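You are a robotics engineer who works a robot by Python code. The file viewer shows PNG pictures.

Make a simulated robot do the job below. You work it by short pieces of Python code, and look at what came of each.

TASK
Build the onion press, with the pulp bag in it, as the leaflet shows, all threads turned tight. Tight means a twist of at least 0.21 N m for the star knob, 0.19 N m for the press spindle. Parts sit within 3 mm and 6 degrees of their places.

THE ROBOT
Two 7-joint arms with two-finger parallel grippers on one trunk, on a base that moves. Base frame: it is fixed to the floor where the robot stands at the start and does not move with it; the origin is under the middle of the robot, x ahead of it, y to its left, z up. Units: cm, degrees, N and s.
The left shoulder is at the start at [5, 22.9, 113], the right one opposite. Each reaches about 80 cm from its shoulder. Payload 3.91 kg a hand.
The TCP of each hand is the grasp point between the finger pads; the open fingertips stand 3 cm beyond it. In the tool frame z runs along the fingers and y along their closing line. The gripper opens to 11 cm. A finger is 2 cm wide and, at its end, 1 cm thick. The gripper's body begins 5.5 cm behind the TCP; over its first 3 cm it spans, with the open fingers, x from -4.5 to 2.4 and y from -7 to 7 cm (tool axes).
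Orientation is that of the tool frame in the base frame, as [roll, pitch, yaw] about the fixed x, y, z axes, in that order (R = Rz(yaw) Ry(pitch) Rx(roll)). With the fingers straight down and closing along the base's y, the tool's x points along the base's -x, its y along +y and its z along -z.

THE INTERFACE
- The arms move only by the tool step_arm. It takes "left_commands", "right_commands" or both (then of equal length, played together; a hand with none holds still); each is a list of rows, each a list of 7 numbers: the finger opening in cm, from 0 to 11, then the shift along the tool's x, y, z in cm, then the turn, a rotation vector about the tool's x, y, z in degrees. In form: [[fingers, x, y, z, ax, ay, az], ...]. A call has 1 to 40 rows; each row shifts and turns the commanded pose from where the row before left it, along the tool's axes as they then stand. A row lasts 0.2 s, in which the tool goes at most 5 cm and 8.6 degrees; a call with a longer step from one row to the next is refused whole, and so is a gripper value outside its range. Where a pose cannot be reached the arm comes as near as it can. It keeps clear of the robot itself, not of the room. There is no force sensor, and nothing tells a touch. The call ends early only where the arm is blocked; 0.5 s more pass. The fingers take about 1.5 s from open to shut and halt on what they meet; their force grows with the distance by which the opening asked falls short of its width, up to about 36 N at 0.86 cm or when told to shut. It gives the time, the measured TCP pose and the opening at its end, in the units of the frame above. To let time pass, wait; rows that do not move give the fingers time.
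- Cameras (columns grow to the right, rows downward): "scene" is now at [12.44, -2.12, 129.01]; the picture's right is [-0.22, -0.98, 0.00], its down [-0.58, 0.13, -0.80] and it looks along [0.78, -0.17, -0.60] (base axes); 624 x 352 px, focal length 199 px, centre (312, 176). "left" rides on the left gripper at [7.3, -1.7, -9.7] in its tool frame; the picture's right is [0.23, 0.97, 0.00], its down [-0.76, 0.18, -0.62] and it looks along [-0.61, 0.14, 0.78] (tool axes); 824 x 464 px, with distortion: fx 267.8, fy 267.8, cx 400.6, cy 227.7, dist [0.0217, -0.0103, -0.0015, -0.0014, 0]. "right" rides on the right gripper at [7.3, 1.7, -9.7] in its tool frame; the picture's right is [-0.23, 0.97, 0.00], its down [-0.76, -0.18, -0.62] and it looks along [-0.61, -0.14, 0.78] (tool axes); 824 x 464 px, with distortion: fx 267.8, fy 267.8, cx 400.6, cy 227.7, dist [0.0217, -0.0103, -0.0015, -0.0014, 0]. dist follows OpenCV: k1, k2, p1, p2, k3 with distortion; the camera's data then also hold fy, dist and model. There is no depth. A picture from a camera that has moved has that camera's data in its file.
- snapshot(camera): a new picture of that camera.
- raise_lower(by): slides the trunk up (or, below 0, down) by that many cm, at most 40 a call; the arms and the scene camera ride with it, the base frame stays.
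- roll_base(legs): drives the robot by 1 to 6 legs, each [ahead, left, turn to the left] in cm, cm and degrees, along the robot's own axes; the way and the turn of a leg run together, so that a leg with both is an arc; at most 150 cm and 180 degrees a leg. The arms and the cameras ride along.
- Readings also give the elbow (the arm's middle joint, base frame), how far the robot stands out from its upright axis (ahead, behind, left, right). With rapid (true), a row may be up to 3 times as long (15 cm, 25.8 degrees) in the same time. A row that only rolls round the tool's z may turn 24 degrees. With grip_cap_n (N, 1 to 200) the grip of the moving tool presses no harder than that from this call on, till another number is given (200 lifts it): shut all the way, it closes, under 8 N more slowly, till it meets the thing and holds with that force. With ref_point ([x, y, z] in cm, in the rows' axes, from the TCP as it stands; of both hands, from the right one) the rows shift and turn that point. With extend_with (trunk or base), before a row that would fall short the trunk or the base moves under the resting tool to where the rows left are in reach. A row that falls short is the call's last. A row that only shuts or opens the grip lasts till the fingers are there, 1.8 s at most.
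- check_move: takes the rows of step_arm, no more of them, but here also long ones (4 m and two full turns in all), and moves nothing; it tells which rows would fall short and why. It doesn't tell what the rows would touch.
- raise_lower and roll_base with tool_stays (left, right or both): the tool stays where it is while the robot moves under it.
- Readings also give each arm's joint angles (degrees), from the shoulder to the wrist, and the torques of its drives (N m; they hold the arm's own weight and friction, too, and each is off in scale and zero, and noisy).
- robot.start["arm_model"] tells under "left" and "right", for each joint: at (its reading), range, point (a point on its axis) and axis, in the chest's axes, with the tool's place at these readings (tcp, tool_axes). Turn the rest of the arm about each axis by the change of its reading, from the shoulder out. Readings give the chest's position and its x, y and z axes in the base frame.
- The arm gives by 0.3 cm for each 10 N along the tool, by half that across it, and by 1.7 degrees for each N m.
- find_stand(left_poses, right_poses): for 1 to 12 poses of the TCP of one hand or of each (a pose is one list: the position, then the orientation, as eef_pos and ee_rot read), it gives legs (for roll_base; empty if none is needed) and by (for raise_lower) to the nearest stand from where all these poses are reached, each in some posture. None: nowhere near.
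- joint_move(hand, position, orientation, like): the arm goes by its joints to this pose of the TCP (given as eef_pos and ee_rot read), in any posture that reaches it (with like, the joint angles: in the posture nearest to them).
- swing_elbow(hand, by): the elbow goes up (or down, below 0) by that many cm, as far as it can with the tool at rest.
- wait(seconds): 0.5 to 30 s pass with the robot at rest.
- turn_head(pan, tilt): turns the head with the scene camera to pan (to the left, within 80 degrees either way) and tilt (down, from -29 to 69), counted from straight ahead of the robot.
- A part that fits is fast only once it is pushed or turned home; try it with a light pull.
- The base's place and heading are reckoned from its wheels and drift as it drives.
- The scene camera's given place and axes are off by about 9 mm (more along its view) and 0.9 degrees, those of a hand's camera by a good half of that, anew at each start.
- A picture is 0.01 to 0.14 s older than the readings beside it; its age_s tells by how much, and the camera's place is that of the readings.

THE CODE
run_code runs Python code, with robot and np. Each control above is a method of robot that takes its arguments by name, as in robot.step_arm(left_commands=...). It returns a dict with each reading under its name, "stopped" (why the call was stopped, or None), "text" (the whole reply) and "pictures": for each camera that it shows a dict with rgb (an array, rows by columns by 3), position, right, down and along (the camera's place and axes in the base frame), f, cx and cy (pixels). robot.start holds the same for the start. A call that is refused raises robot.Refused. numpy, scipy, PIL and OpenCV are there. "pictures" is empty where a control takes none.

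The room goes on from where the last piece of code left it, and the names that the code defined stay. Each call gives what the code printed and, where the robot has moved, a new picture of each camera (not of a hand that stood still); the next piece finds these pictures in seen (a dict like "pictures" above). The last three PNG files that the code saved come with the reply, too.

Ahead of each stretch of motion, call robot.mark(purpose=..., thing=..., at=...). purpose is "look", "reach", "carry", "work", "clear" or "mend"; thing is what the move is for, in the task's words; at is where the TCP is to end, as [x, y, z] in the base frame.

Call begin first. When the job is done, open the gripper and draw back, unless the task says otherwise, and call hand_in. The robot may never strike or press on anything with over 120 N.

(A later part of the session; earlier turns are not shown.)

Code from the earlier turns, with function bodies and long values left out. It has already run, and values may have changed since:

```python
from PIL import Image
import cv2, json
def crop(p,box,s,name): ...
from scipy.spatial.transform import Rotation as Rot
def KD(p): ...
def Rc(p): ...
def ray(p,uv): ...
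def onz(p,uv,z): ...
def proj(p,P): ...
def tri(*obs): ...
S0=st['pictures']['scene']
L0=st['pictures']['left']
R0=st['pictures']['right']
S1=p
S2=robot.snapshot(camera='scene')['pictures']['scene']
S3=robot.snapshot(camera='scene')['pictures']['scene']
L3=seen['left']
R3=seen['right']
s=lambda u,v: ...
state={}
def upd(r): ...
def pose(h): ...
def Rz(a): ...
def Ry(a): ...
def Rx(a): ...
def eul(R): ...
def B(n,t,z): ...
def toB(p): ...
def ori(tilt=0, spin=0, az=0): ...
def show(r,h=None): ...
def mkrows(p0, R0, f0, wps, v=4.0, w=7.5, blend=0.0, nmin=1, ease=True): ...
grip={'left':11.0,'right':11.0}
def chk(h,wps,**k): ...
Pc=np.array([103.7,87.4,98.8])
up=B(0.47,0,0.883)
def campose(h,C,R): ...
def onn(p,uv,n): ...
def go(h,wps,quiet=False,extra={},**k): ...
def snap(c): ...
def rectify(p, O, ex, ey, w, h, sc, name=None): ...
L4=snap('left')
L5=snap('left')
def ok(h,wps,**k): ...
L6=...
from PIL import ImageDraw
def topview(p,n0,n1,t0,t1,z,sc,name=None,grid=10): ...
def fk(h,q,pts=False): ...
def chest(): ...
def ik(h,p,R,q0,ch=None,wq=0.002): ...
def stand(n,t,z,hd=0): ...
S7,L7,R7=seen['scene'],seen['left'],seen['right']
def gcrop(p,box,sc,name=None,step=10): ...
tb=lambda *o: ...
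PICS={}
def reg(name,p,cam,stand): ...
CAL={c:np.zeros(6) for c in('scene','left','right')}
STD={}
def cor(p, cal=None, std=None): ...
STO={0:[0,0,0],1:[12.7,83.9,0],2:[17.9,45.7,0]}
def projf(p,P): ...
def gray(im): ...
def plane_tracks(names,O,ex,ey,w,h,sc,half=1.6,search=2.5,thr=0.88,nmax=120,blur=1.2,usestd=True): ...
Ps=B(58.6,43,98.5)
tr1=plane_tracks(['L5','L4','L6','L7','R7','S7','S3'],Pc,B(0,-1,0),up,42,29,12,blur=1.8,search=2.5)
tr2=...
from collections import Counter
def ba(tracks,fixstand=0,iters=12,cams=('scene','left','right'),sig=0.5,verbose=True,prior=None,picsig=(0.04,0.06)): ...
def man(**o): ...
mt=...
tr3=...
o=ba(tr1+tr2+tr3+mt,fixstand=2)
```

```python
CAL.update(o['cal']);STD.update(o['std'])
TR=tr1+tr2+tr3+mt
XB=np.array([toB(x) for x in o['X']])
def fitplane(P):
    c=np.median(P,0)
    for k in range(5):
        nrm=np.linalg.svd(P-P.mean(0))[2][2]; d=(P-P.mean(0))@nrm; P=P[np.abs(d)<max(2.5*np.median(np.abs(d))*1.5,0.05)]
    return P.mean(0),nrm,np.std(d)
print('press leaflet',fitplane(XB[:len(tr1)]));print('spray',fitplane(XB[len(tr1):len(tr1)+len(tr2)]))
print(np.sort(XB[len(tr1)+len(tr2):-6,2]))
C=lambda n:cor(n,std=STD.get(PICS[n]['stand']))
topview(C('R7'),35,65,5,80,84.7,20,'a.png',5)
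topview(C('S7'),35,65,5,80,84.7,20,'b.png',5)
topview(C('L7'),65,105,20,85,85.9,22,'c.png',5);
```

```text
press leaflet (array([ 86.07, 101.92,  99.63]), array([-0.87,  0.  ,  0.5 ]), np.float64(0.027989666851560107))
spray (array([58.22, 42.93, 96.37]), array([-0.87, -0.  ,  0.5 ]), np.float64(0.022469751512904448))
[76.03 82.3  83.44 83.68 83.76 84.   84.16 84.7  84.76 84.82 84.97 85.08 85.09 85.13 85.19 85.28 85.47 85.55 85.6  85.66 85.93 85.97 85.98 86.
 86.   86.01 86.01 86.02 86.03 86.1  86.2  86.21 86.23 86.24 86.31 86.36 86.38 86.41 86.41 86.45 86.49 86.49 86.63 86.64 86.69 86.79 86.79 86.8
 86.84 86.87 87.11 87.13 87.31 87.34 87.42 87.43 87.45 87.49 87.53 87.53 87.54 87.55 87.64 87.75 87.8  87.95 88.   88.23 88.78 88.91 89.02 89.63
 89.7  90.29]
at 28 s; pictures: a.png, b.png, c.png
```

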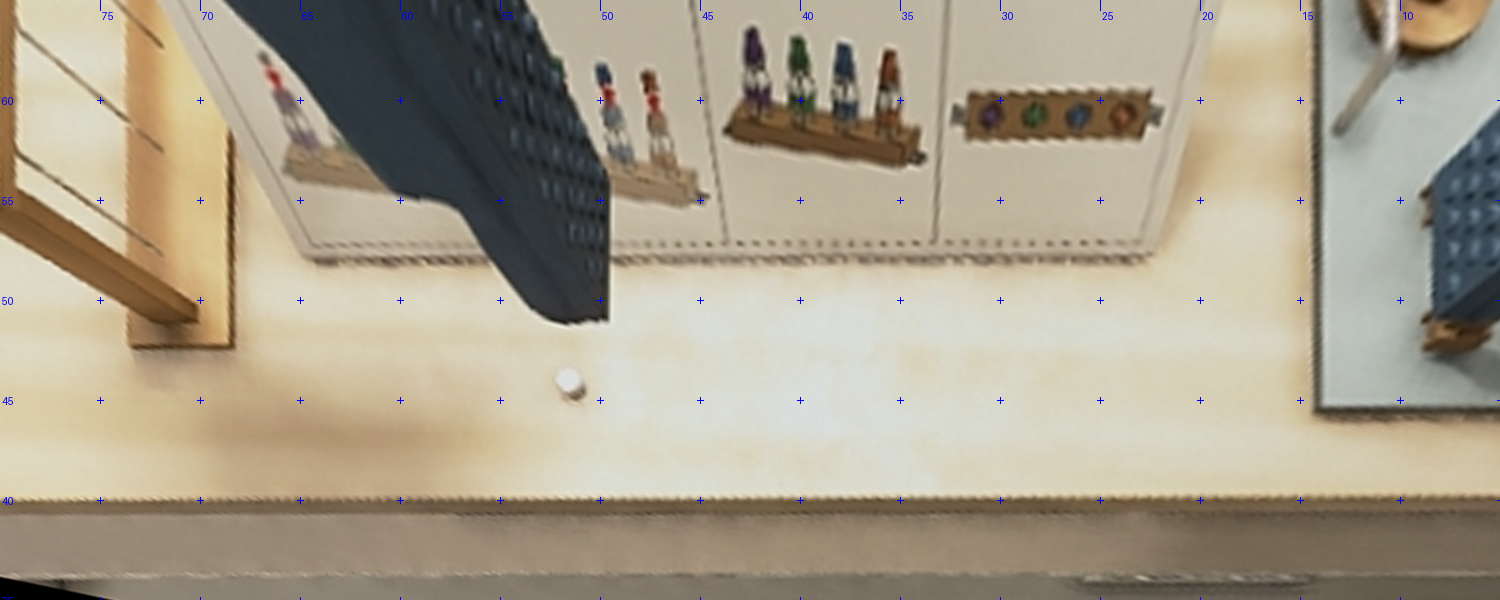

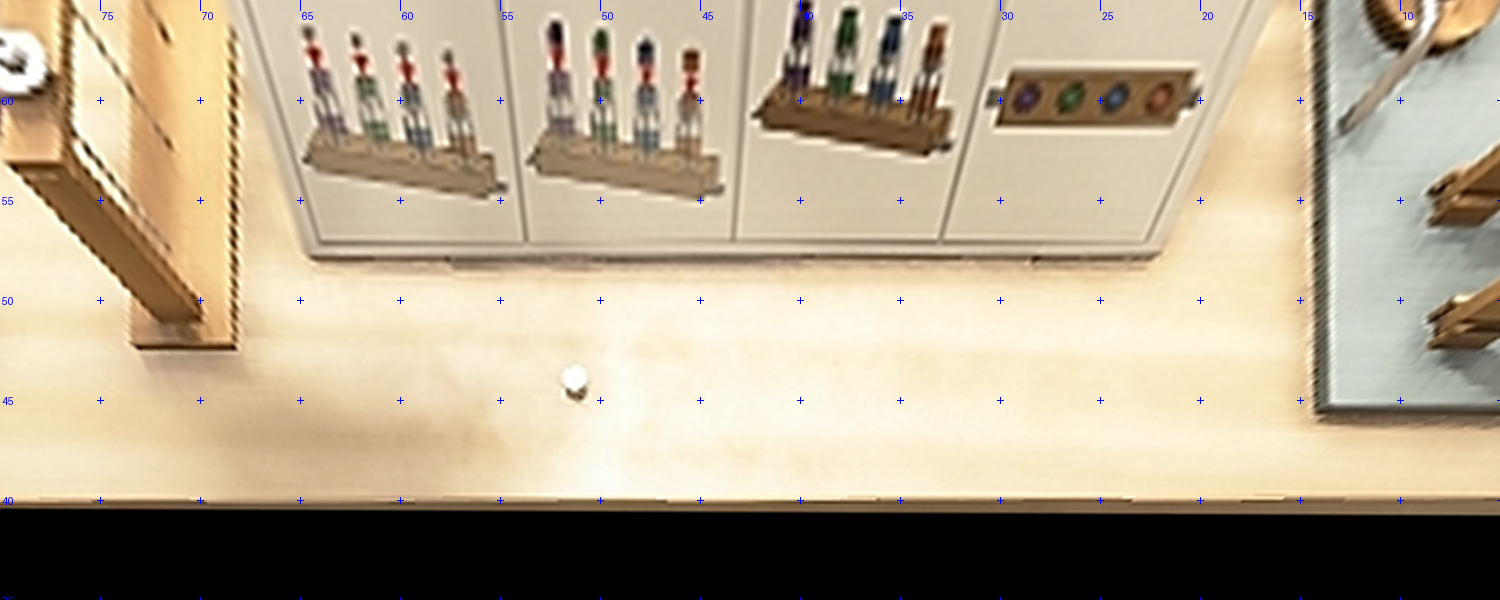

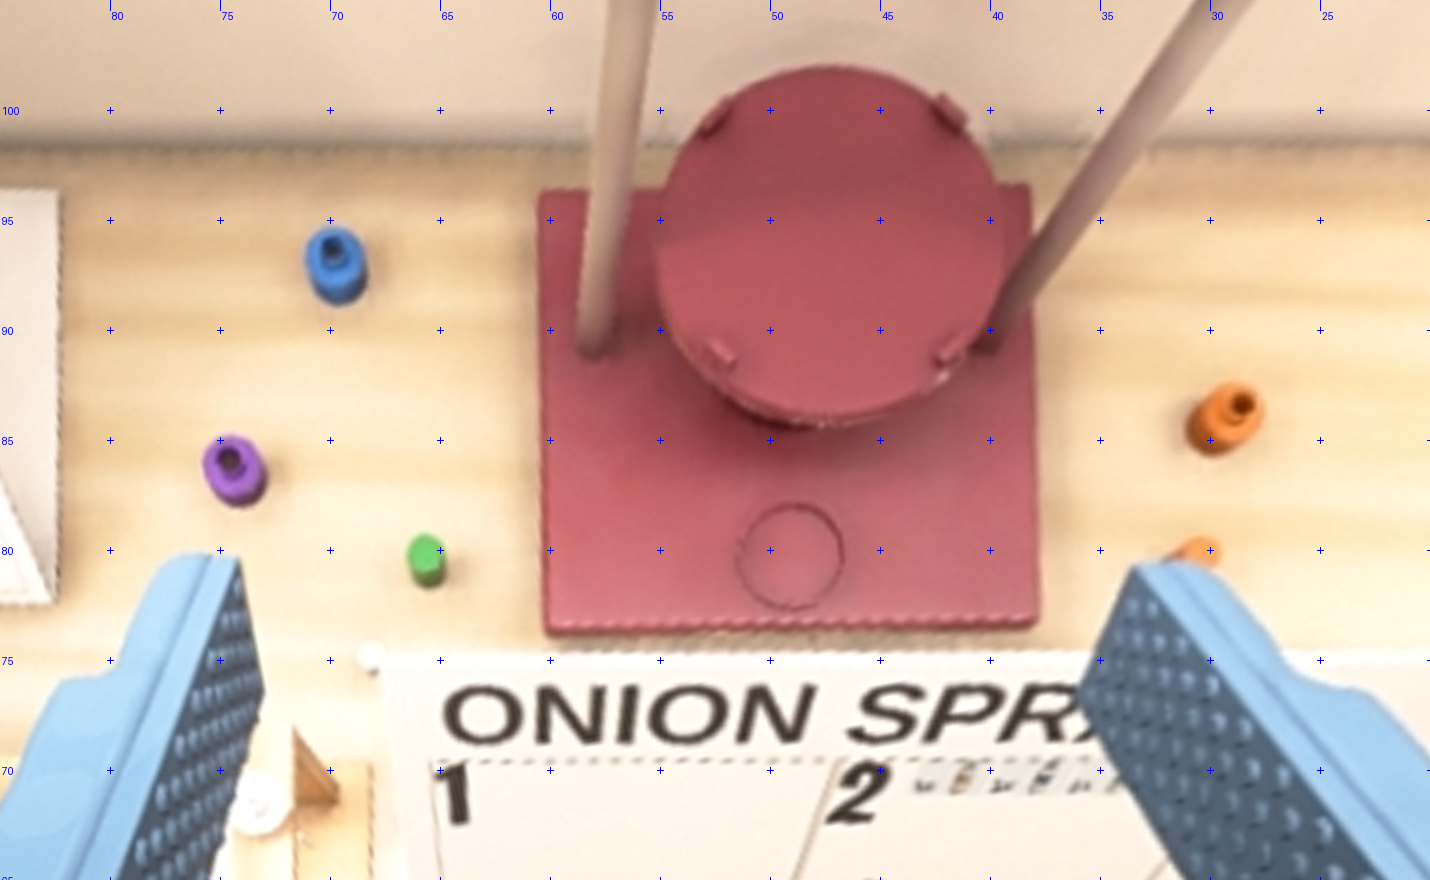

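```python
STAND=2; cnt=[8]
def shots(*cams):
    k=cnt[0];cnt[0]+=1;out=[]
    for c in cams:
        nm=c[0].upper()+str(k); q=reg(nm,snap(c),c,STAND)
        if c!='scene': q['tcp']=pose(c); q['gap']=state[c+'_finger_gap']
        out.append(nm)
    print('shots',out); return out
wp=[(B(45,42,100),ori(12),8),(B(49.8,43.5,89),ori(15),7)]
if ok('right',wp,blend=1):
    robot.mark(purpose="reach",thing="spray leaflet",at=list(wp[-1][0]))
    r=go('right',wp,blend=1)
    a=shots('right','scene')
    p_,R_=pose('right')
    for nm in a:
        c=C(nm); print(nm,projf(c,np.array([p_+R_@np.array([x,y,3]) for x in(-1,1) for y in(-3.5,3.5)])))
    gcrop(PICS[a[0]],(250,60,600,260),4,'a.png',20)
    gcrop(PICS[a[1]],(260,230,400,340),8,'b.png',10)
```

```text
t 31.0 stopped None
right pos [56.79, 33.6, 88.88] B [49.79 43.3  88.88] rot [179.9, 15.2, 169.8] gap 6.96 q [94.7, 24.6, -105.3, 115.6, -107.5, 76.7, -85.9] tau [10.88, -0.19, 5.03, 0.47, -0.34, -0.04, 0.03] elbowB [ 43.29  14.4  114.38]
shots ['R8', 'S8']
R8 [[335.42 213.87]
 [456.23 188.76]
 [321.07 184.19]
 [452.04 154.7 ]]
S8 [[344.85 282.54]
 [314.48 282.83]
 [345.99 292.19]
 [314.63 292.5 ]]
at 31 s; pictures: scene, right, a.png, b.png
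```

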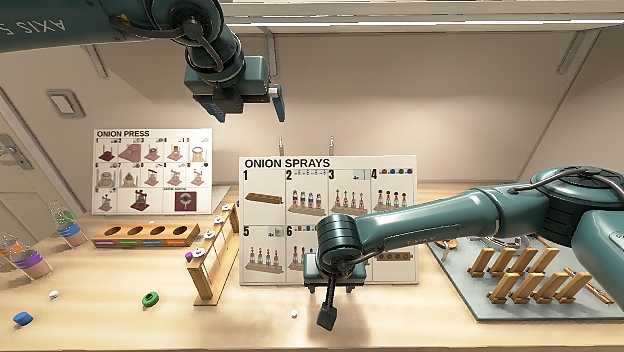

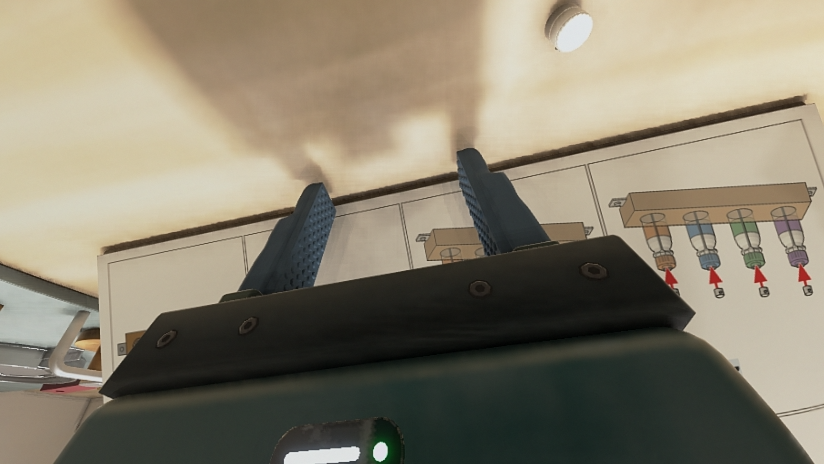

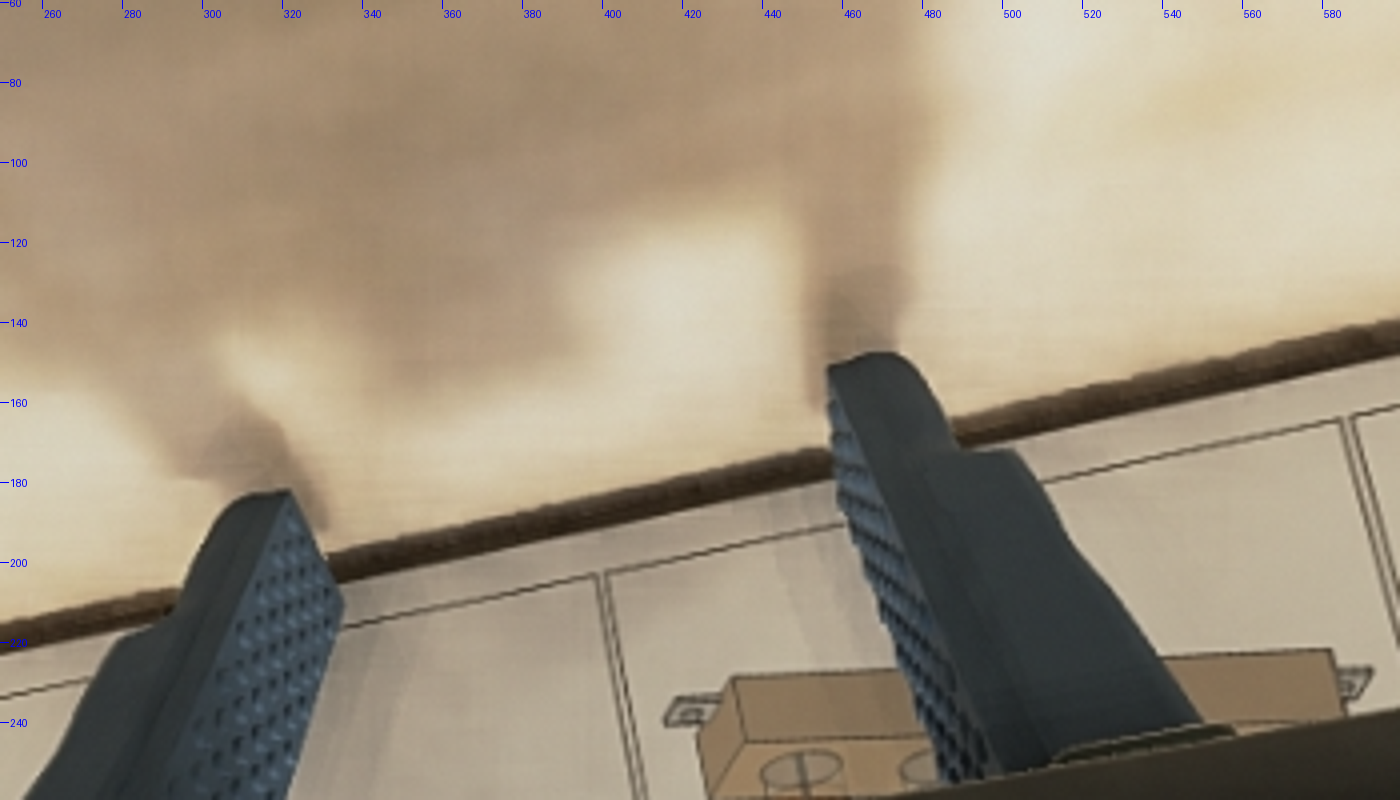

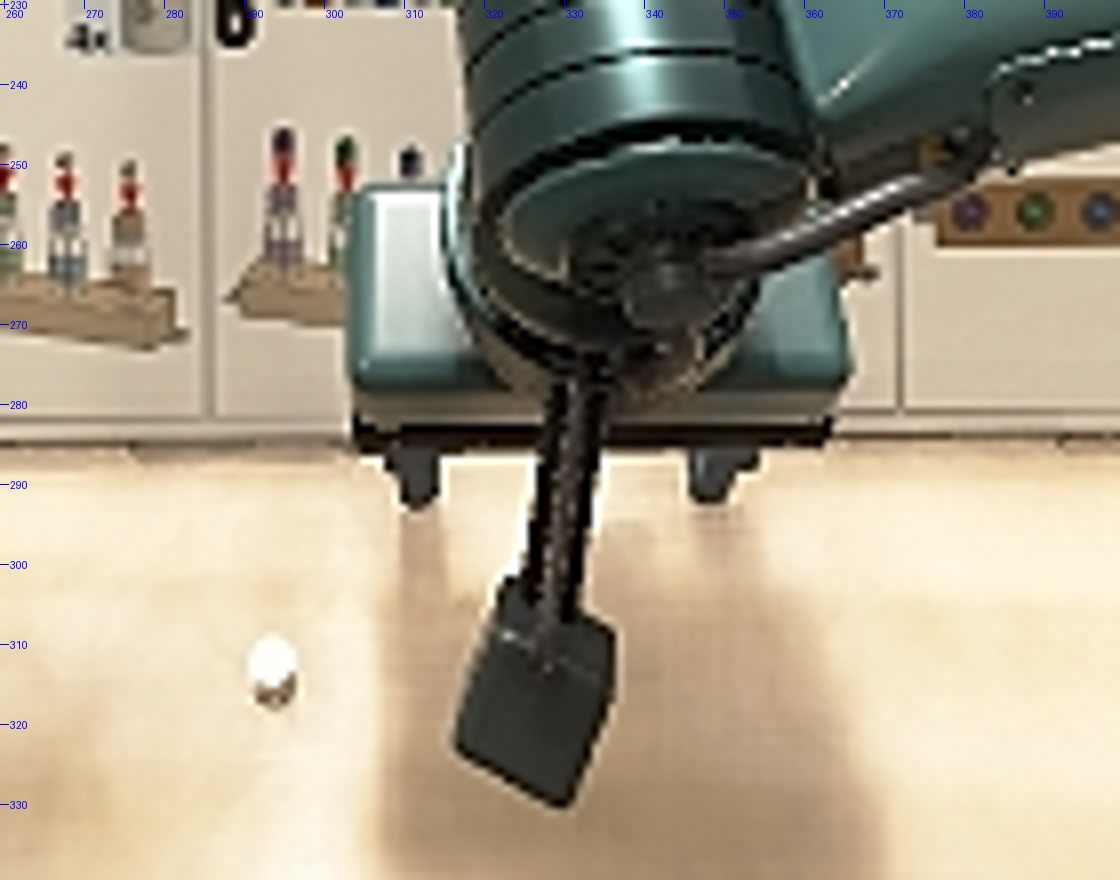

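```python
def leafshift(a,b):
    # shift of the spray leaflet along n between two scene pictures
    best=[]
    upl=B(0.5,0,0.866)
    for tt in(56,26):
        O=B(58.22,tt,96.37)+6*upl
        A=gray(rectify(C(a),O+B(0,0,0),B(0,-1,0),upl,10,12,8))
        sc_=[]
        ds=np.arange(-0.5,5.5,0.05)
        for d in ds:
            Bm=gray(rectify(C(b),O+B(d,0,0),B(0,-1,0),upl,10,12,8)); sc_.append(np.corrcoef(A.ravel(),Bm.ravel())[0,1])
        best.append((round(ds[np.argmax(sc_)],2),round(max(sc_),3)))
    return best
robot.mark(purpose="work",thing="spray leaflet",at=list(B(54.8,43.4,88.9)))
r=go('right',[(B(51.05,43.35,88.9),ori(15),7)],v=0.4)
a=shots('right','scene')
print(leafshift('S7',a[1]))
```

```text
t 32.4 stopped None
right pos [58.07, 33.57, 89.1] B [51.06 43.5  89.1 ] rot [-180.0, 14.8, 169.3] gap 6.96 q [94.6, 24.2, -104.7, 112.5, -106.0, 76.5, -88.3] tau [11.33, 0.01, 4.82, -0.37, -0.53, -0.1, -0.04] elbowB [ 43.38  14.35 114.32]
shots ['R9', 'S9']
[(np.float64(0.7), np.float64(0.963)), (np.float64(0.5), np.float64(0.231))]
at 32 s; pictures: scene, right
```

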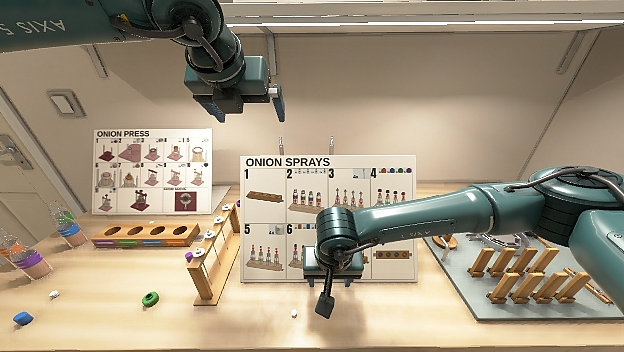

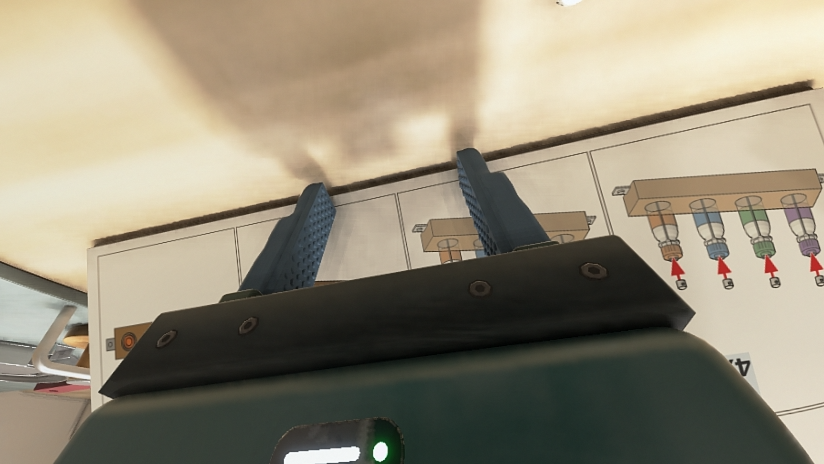

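```python
CMD={'left':pose('left'),'right':(B(51.06,43.53,89.05),pose('right')[1])}
def resync(*hs):
    for h in hs or('left','right'): CMD[h]=pose(h)
def ok(h,wps,**k):
    rows=mkrows(*CMD[h],grip[h],wps,**k)
    r=robot.check_move(**{h+'_commands':rows[:40]})
    good='every row is in reach' in r['text']
    if not good: print(len(rows),r['text'])
    return good
def go(h,wps,quiet=False,extra={},check=True,**k):
    if check and not ok(h,wps,**k): raise RuntimeError('not in reach')
    rows=mkrows(*CMD[h],grip[h],wps,**k)
    for i in range(0,len(rows),40):
        r=upd(robot.step_arm(**{h+'_commands':rows[i:i+40]},**extra))
        if r['stopped'] or 'short' in r['text']: print(r['text']); break
    grip[h]=rows[-1][0]
    CMD[h]=(np.array(wps[-1][0],float),wps[-1][1])
    if r['stopped'] or 'short' in r['text']: resync(h)
    if not quiet or r['stopped']: show(r,h); print('  err B',toB(pose(h)[0]-CMD[h][0]),Rot.from_matrix(CMD[h][1].T@pose(h)[1]).as_rotvec(degrees=True))
    return r
r=go('right',[(B(54.45,43.5,89.05),ori(15),7)],v=0.6)
a=shots('right','scene')
print(leafshift('S7',a[1]))
topview(C(a[0]),40,65,15,70,84.9,24,'a.png',5);
```

```text
t 34.2 stopped None
right pos [61.4, 33.0, 89.06] B [54.43 43.54 89.06] rot [-179.9, 14.9, 169.7] gap 6.96 q [94.3, 23.3, -104.3, 105.4, -104.6, 75.2, -94.9] tau [10.16, 0.05, 3.96, -0.85, -0.67, -0.31, -0.09] elbowB [ 43.24  14.81 114.41]
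  err B [-0.02  0.04  0.01] [ 0.07  0.1  -0.1 ]
shots ['R10', 'S10']
[(np.float64(3.95), np.float64(0.961)), (np.float64(3.8), np.float64(0.17))]
at 34 s; pictures: scene, right, a.png
```

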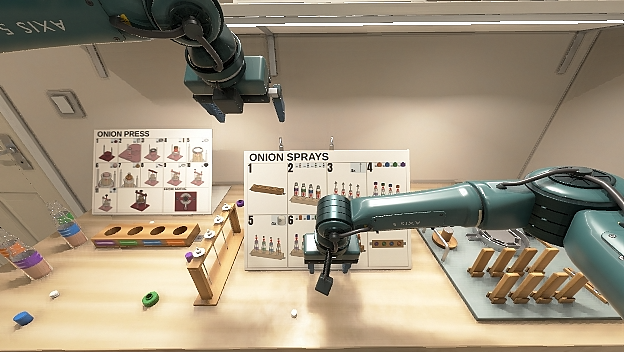

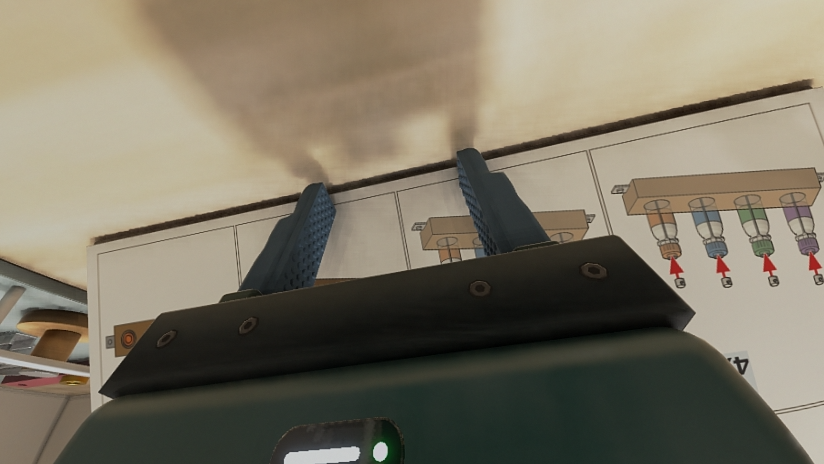

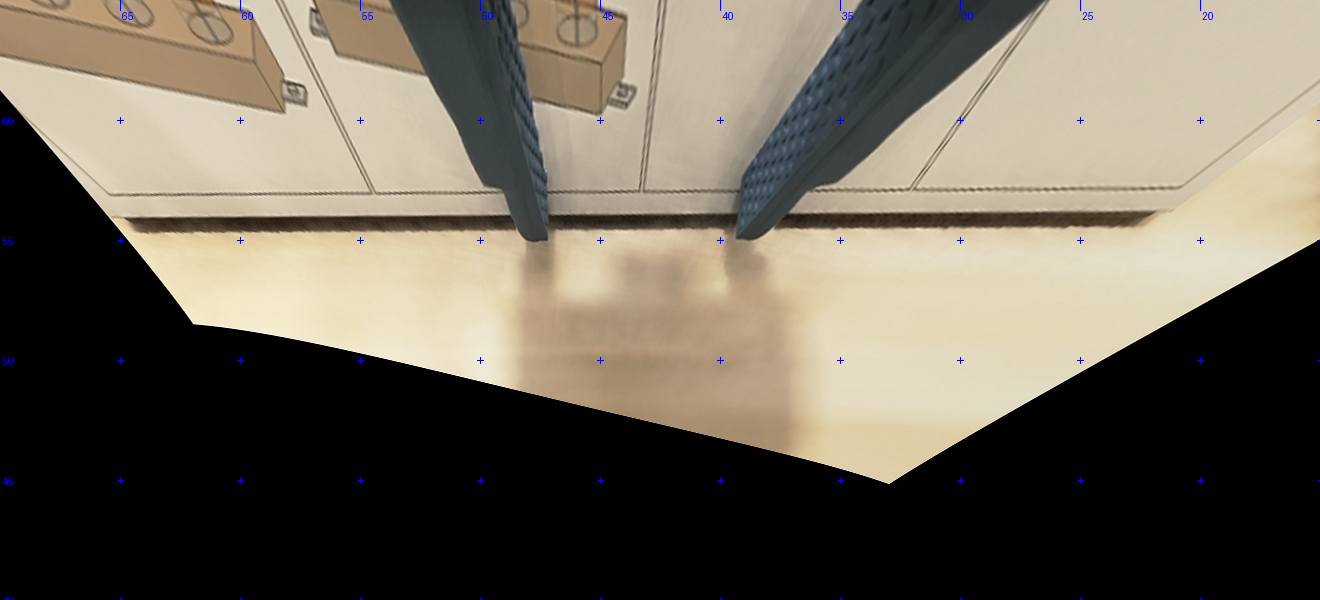

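```python
topview(C('R0'),30,90,-55,20,85.7,20,'a.png',5)
topview(C('L7'),35,105,-55,20,85.7,18,'b.png',5)
gcrop(S7,(420,0,624,200),6,'c.png',10)
print('shelf at wall',onn(C('S3'),s(800,100),99.9),onn(C('S3'),s(800,88),85),onn(C('S3'),s(800,68),77))
tc=lambda **o:(lambda x:(toB(x[0]),x[1]))(tri(*[(C(n),uv) for n,uv in o.items()]))
print('shelf end',tc(S3=(157,26),S7=(0,0)))
print('stave top',tc(L0=(438/3,243/3),S0=(995/3,60+433/3),R0=(200+540/2.5,40+440/2.5)))
print('spindle top',tc(S0=(1198/3,60+258/3),R3=(90,369),L7=(808,257)))
```

```text
shelf at wall [ 99.9   81.34 139.41] [ 85.    81.76 139.07] [ 77.    82.   139.87]
shelf end (array([100.86, 140.89, 146.43]), [2.13, 2.13])
stave top (array([47.78, -6.78, 94.1 ]), [0.35, 0.02, 0.35])
spindle top (array([ 74.94, -33.81,  94.39]), [0.2, 0.22, 0.03])
at 34 s; pictures: a.png, b.png, c.png
```

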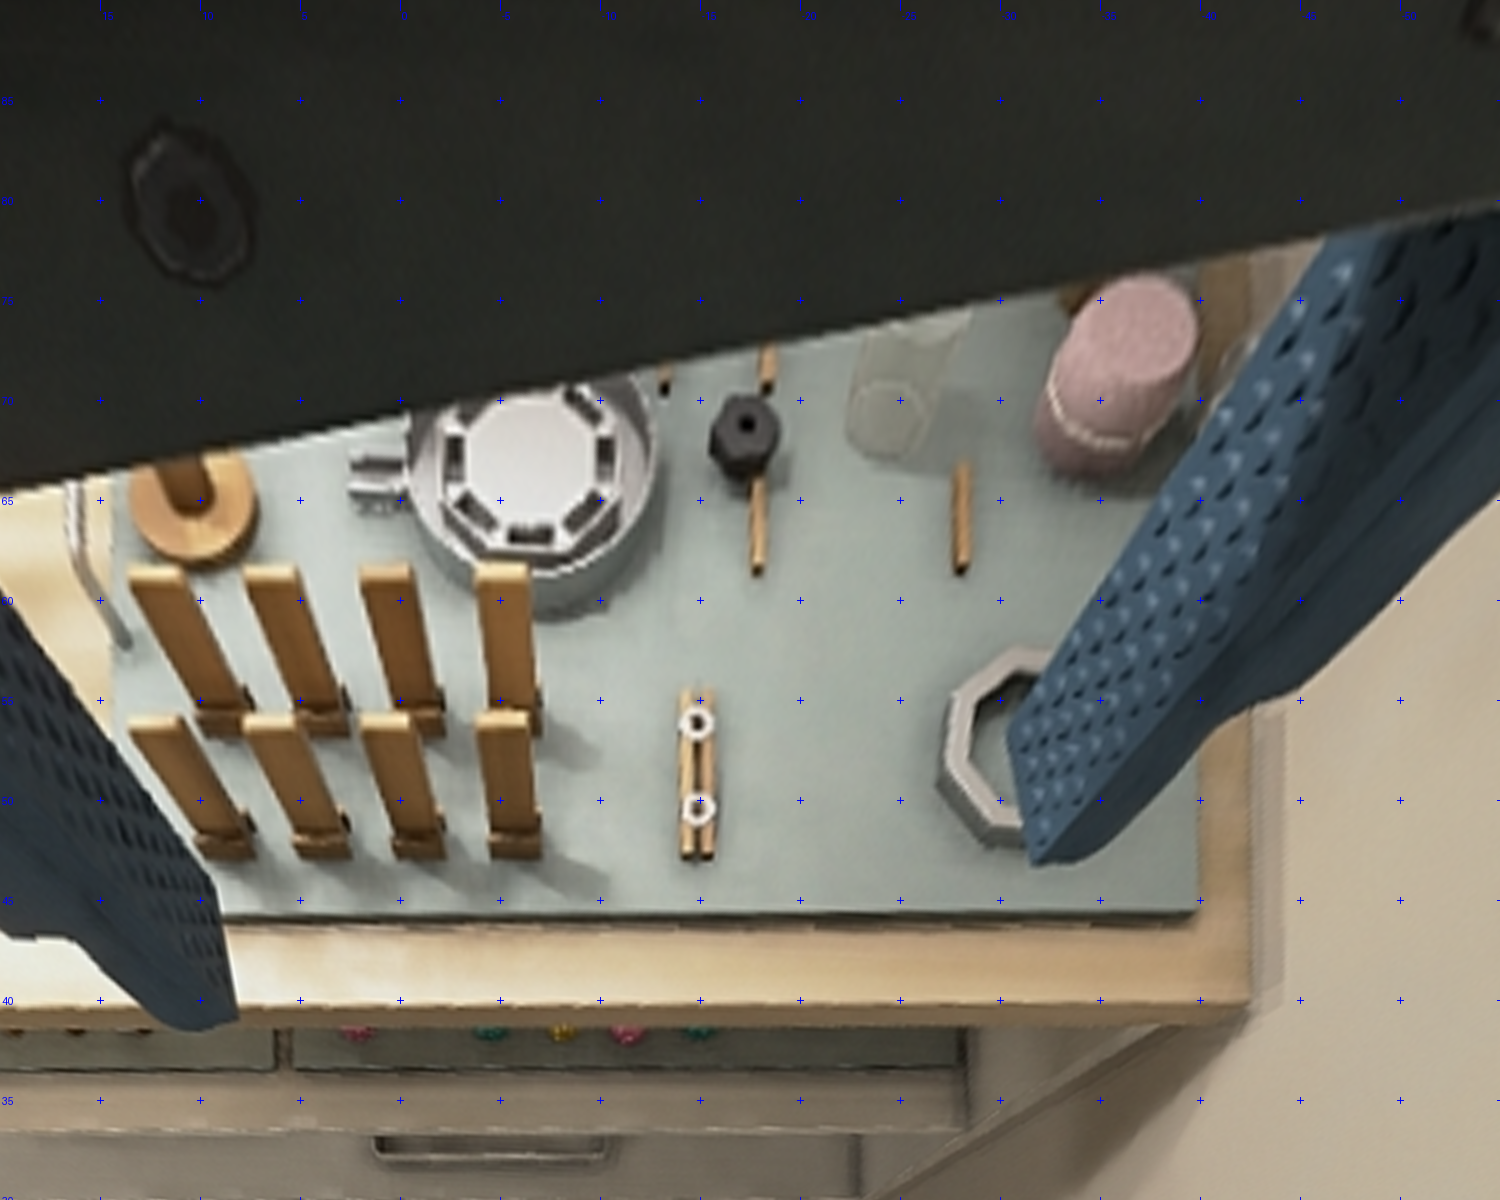

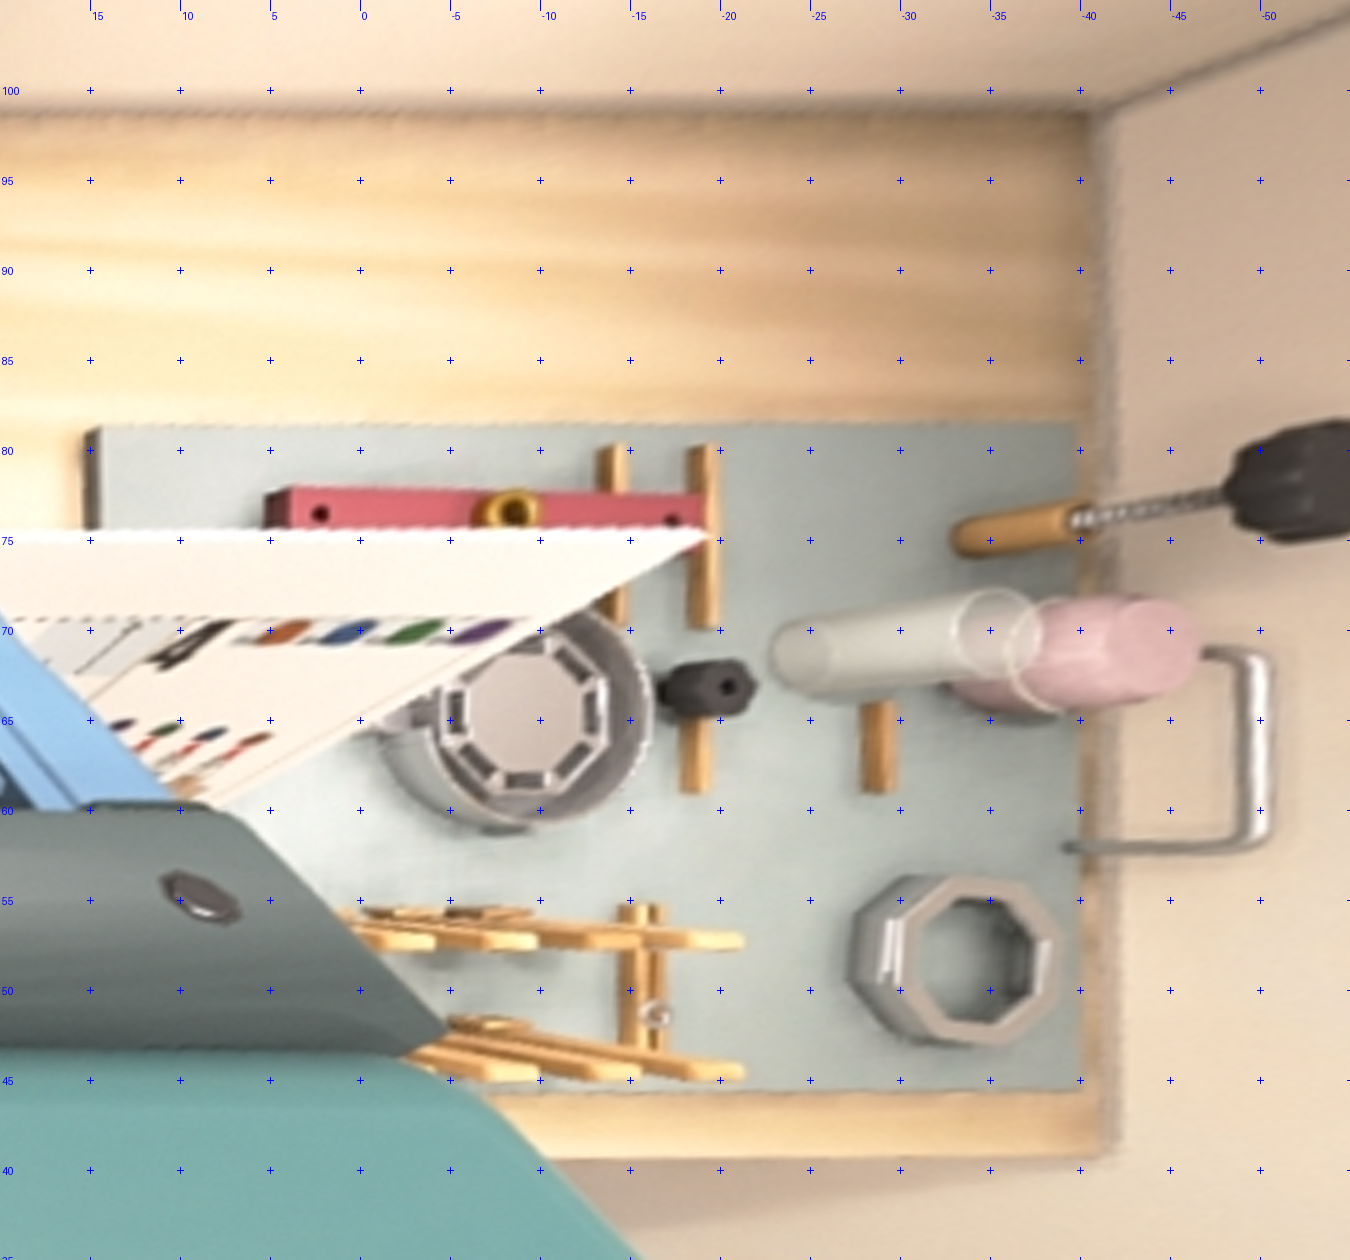

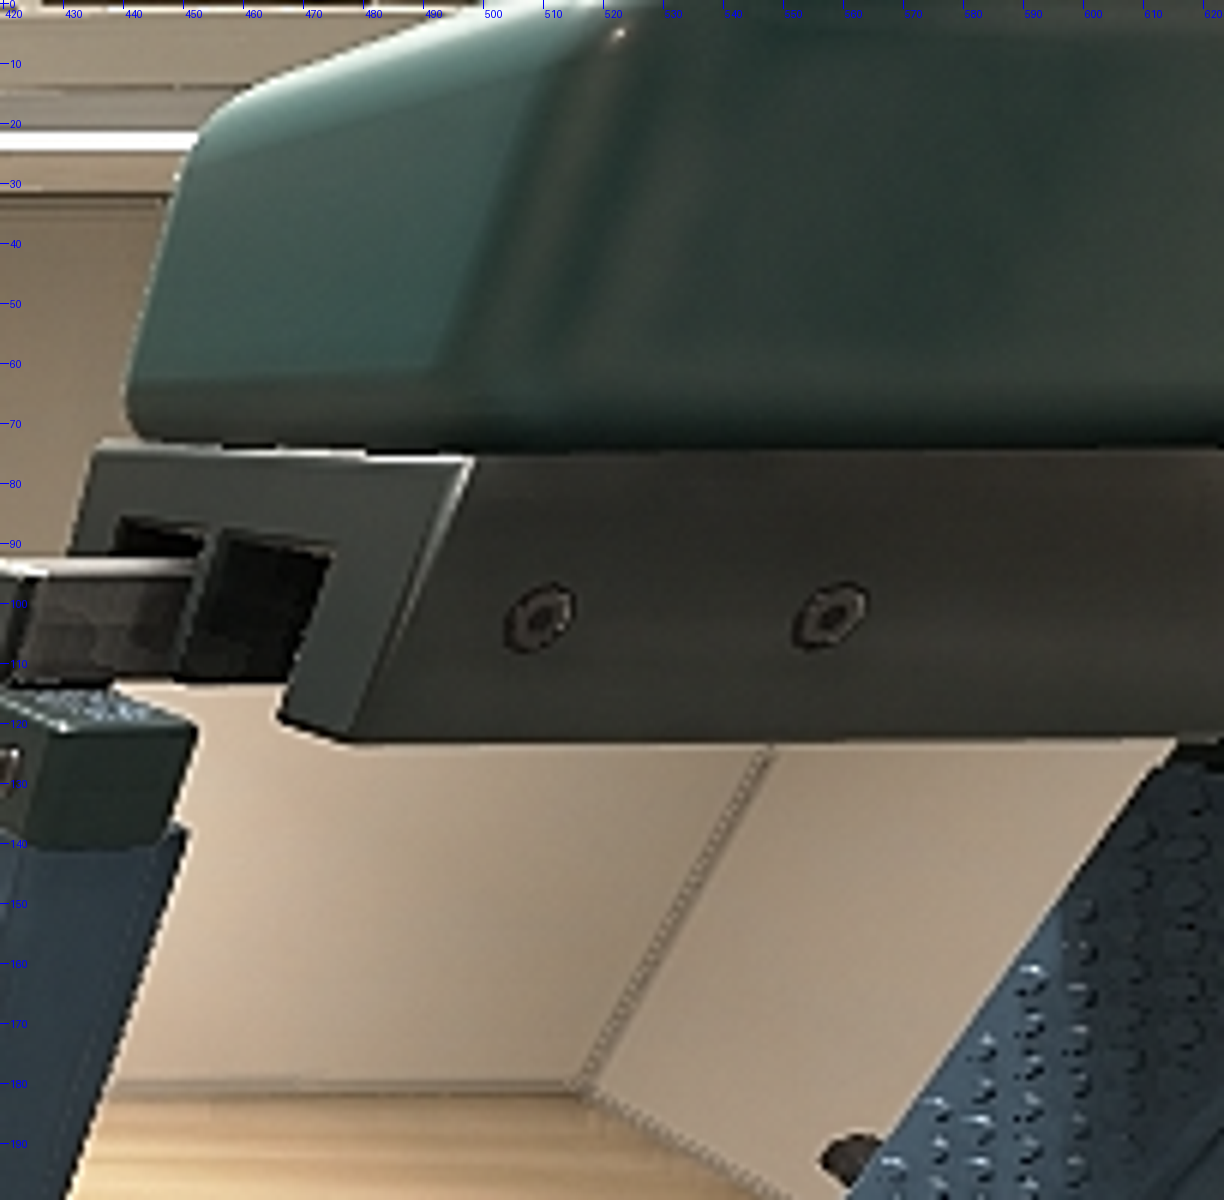

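```python
wp=[(B(49,42.5,97),ori(15,-10),7),(B(50,40,114),ori(30,-90),6),(B(62,40.3,121),ori(44,-180),6)]
robot.mark(purpose="reach",thing="press frame",at=list(B(89.4,40.3,104)))
r=go('right',wp,blend=2)
r=upd(robot.roll_base(legs=[[7.8,0.6,0]])); resync(); STAND=3; STO[3]=r['robot x, y, heading'][:2]+[0]
show(r);print(r['robot x, y, heading'],toB(r['chest position']),r['stands out'])
a=shots('left','right','scene')
```

```text
t 40.0 stopped None
right pos [68.24, 28.51, 120.76] B [ 61.97  40.36 120.76] rot [-179.9, -44.0, -10.8] gap 5.99 q [118.5, 26.9, -84.7, 96.2, -103.9, 89.6, 68.9] tau [11.16, 0.74, 4.58, -1.68, -0.76, -0.32, -0.02] elbowB [ 39.29  12.98 126.32]
  err B [-0.03  0.06 -0.24] [-0.18  0.    0.29]
t 43.0 stopped stopped in leg 1: the robot was blocked (the scanner: something stands in the base's way); the commanded pose is now the measured one
left pos [74.1, 46.89, 123.08] B [ 64.42  59.5  123.08] rot [179.8, -47.9, -11.0] gap 11.02 q [132.9, 31.9, -100.5, 99.1, -96.2, 77.3, 67.8] tau [12.31, -0.52, 5.91, -2.49, -0.64, -0.27, -0.1] elbowB [ 36.69  86.12 130.87]
right pos [70.63, 28.33, 120.96] B [ 64.36  40.61 120.96] rot [-180.0, -44.1, -10.5] gap 5.99 q [118.5, 27.0, -84.8, 96.4, -104.0, 89.6, 68.9] tau [11.66, -0.23, 4.77, -1.99, -0.66, -0.25, -0.06] elbowB [ 41.57  13.21 126.05]
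[20.13, 45.93, -10.4] [ 11.53  48.51 112.43] [55.7, 29.5, 44.0, 41.2]
shots ['L11', 'R11', 'S11']
at 43 s; pictures: scene, right, left
```

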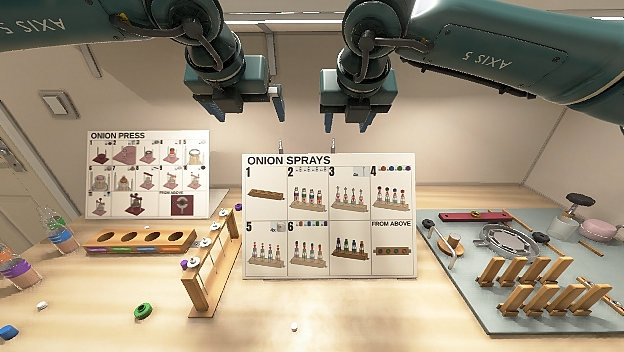

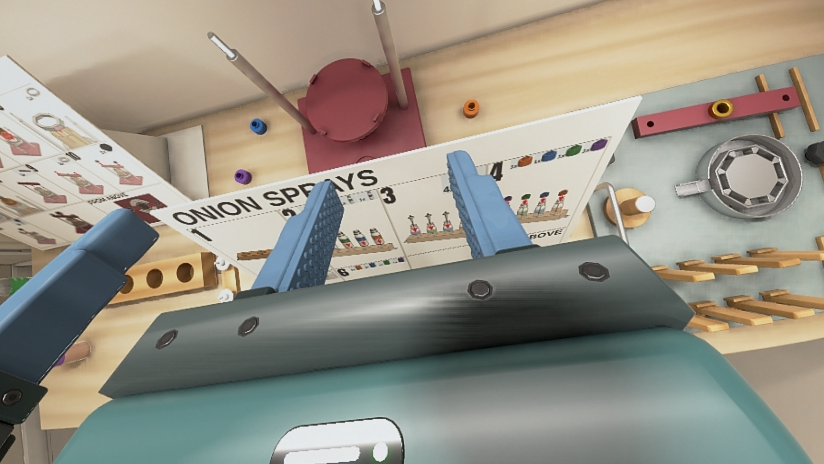

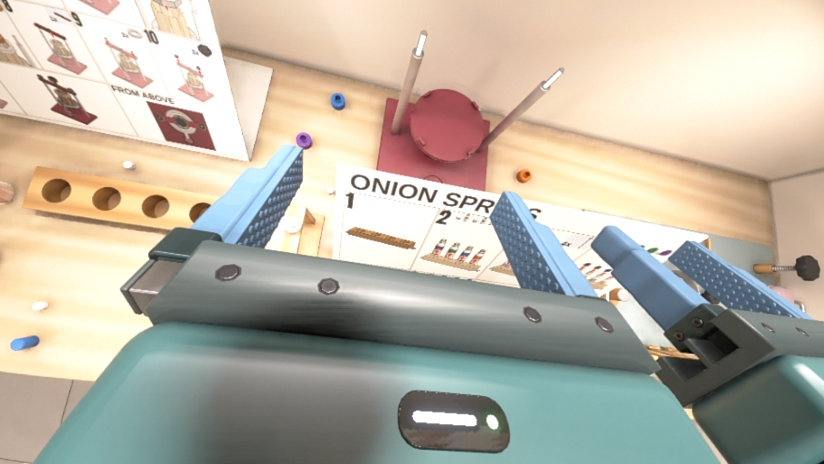

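```python
upl=B(0.5,0,0.866)
tr4=plane_tracks(['R8','S7','R7','L3'],B(58.22,43.5,96.37),B(0,-1,0),upl,41,28,14,half=1.6,blur=2.0,search=1.0,thr=0.9)
tr5=plane_tracks(['R10','R11','L11','S11','S10'],B(62.22,43.5,96.37),B(0,-1,0),upl,41,32,14,half=1.6,blur=2.0,search=1.2,thr=0.9)
tr6=plane_tracks(['L5','L11','R11','S11','L7','S7'],B(86.07,102,99.63),B(0,-1,0),upl,42,32,12,blur=1.8,search=1.2,thr=0.9)
tr7=plane_tracks(['R11','L0','S11','S7','R0'],B(60,-13,86.3),B(0,-1,0),B(1,0,0),60,44,12,half=1.5,blur=1.5,search=1.0,thr=0.9)
print([len(x) for x in(tr4,tr5,tr6,tr7)])
TR+=tr4+tr5+tr6+tr7
o=ba(TR,fixstand=3)
CAL.update(o['cal']);STD.clear();STD.update(o['std'])
a1=gcrop(PICS['L11'],(380,20,580,180),5,None,10);a1.save('a.png')
gcrop(PICS['R11'],(195,0,435,180),5,'b.png',10);
```

```text
[38, 49, 84, 67]
scene [ 1.22 -0.02  0.71 -0.41 -0.13  0.47] sd [0.05 0.1  0.06 0.07 0.05 0.05]
left [-0.31  0.16 -0.5  -0.19  0.36  0.07] sd [0.05 0.09 0.08 0.09 0.05 0.06]
right [0.39 0.31 0.15 0.15 0.37 0.63] sd [0.04 0.08 0.08 0.07 0.04 0.06]
stand 0 [ 0.53 -0.21  0.41] [0.09 0.13 0.07]
stand 1 [-0.12  0.14  0.15] [0.08 0.13 0.07]
stand 2 [ 0.06  0.04 -0.01] [0.05 0.08 0.06]
{'L0': (62, 0.15), 'L11': (52, 0.05), 'L3': (30, 0.05), 'L4': (61, 0.05), 'L5': (129, 0.04), 'L6': (61, 0.08), 'L7': (87, 0.05), 'R0': (64, 0.17), 'R10': (12, 0.02), 'R11': (74, 0.05), 'R3': (35, 0.27), 'R7': (134, 0.09), 'R8': (6, 0.05), 'S0': (61, 0.11), 'S1': (47, 0.07), 'S10': (36, 0.05), 'S11': (183, 0.05), 'S2': (29, 0.06), 'S3': (110, 0.09), 'S7': (327, 0.05)}
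at 43 s; pictures: a.png, b.png
```

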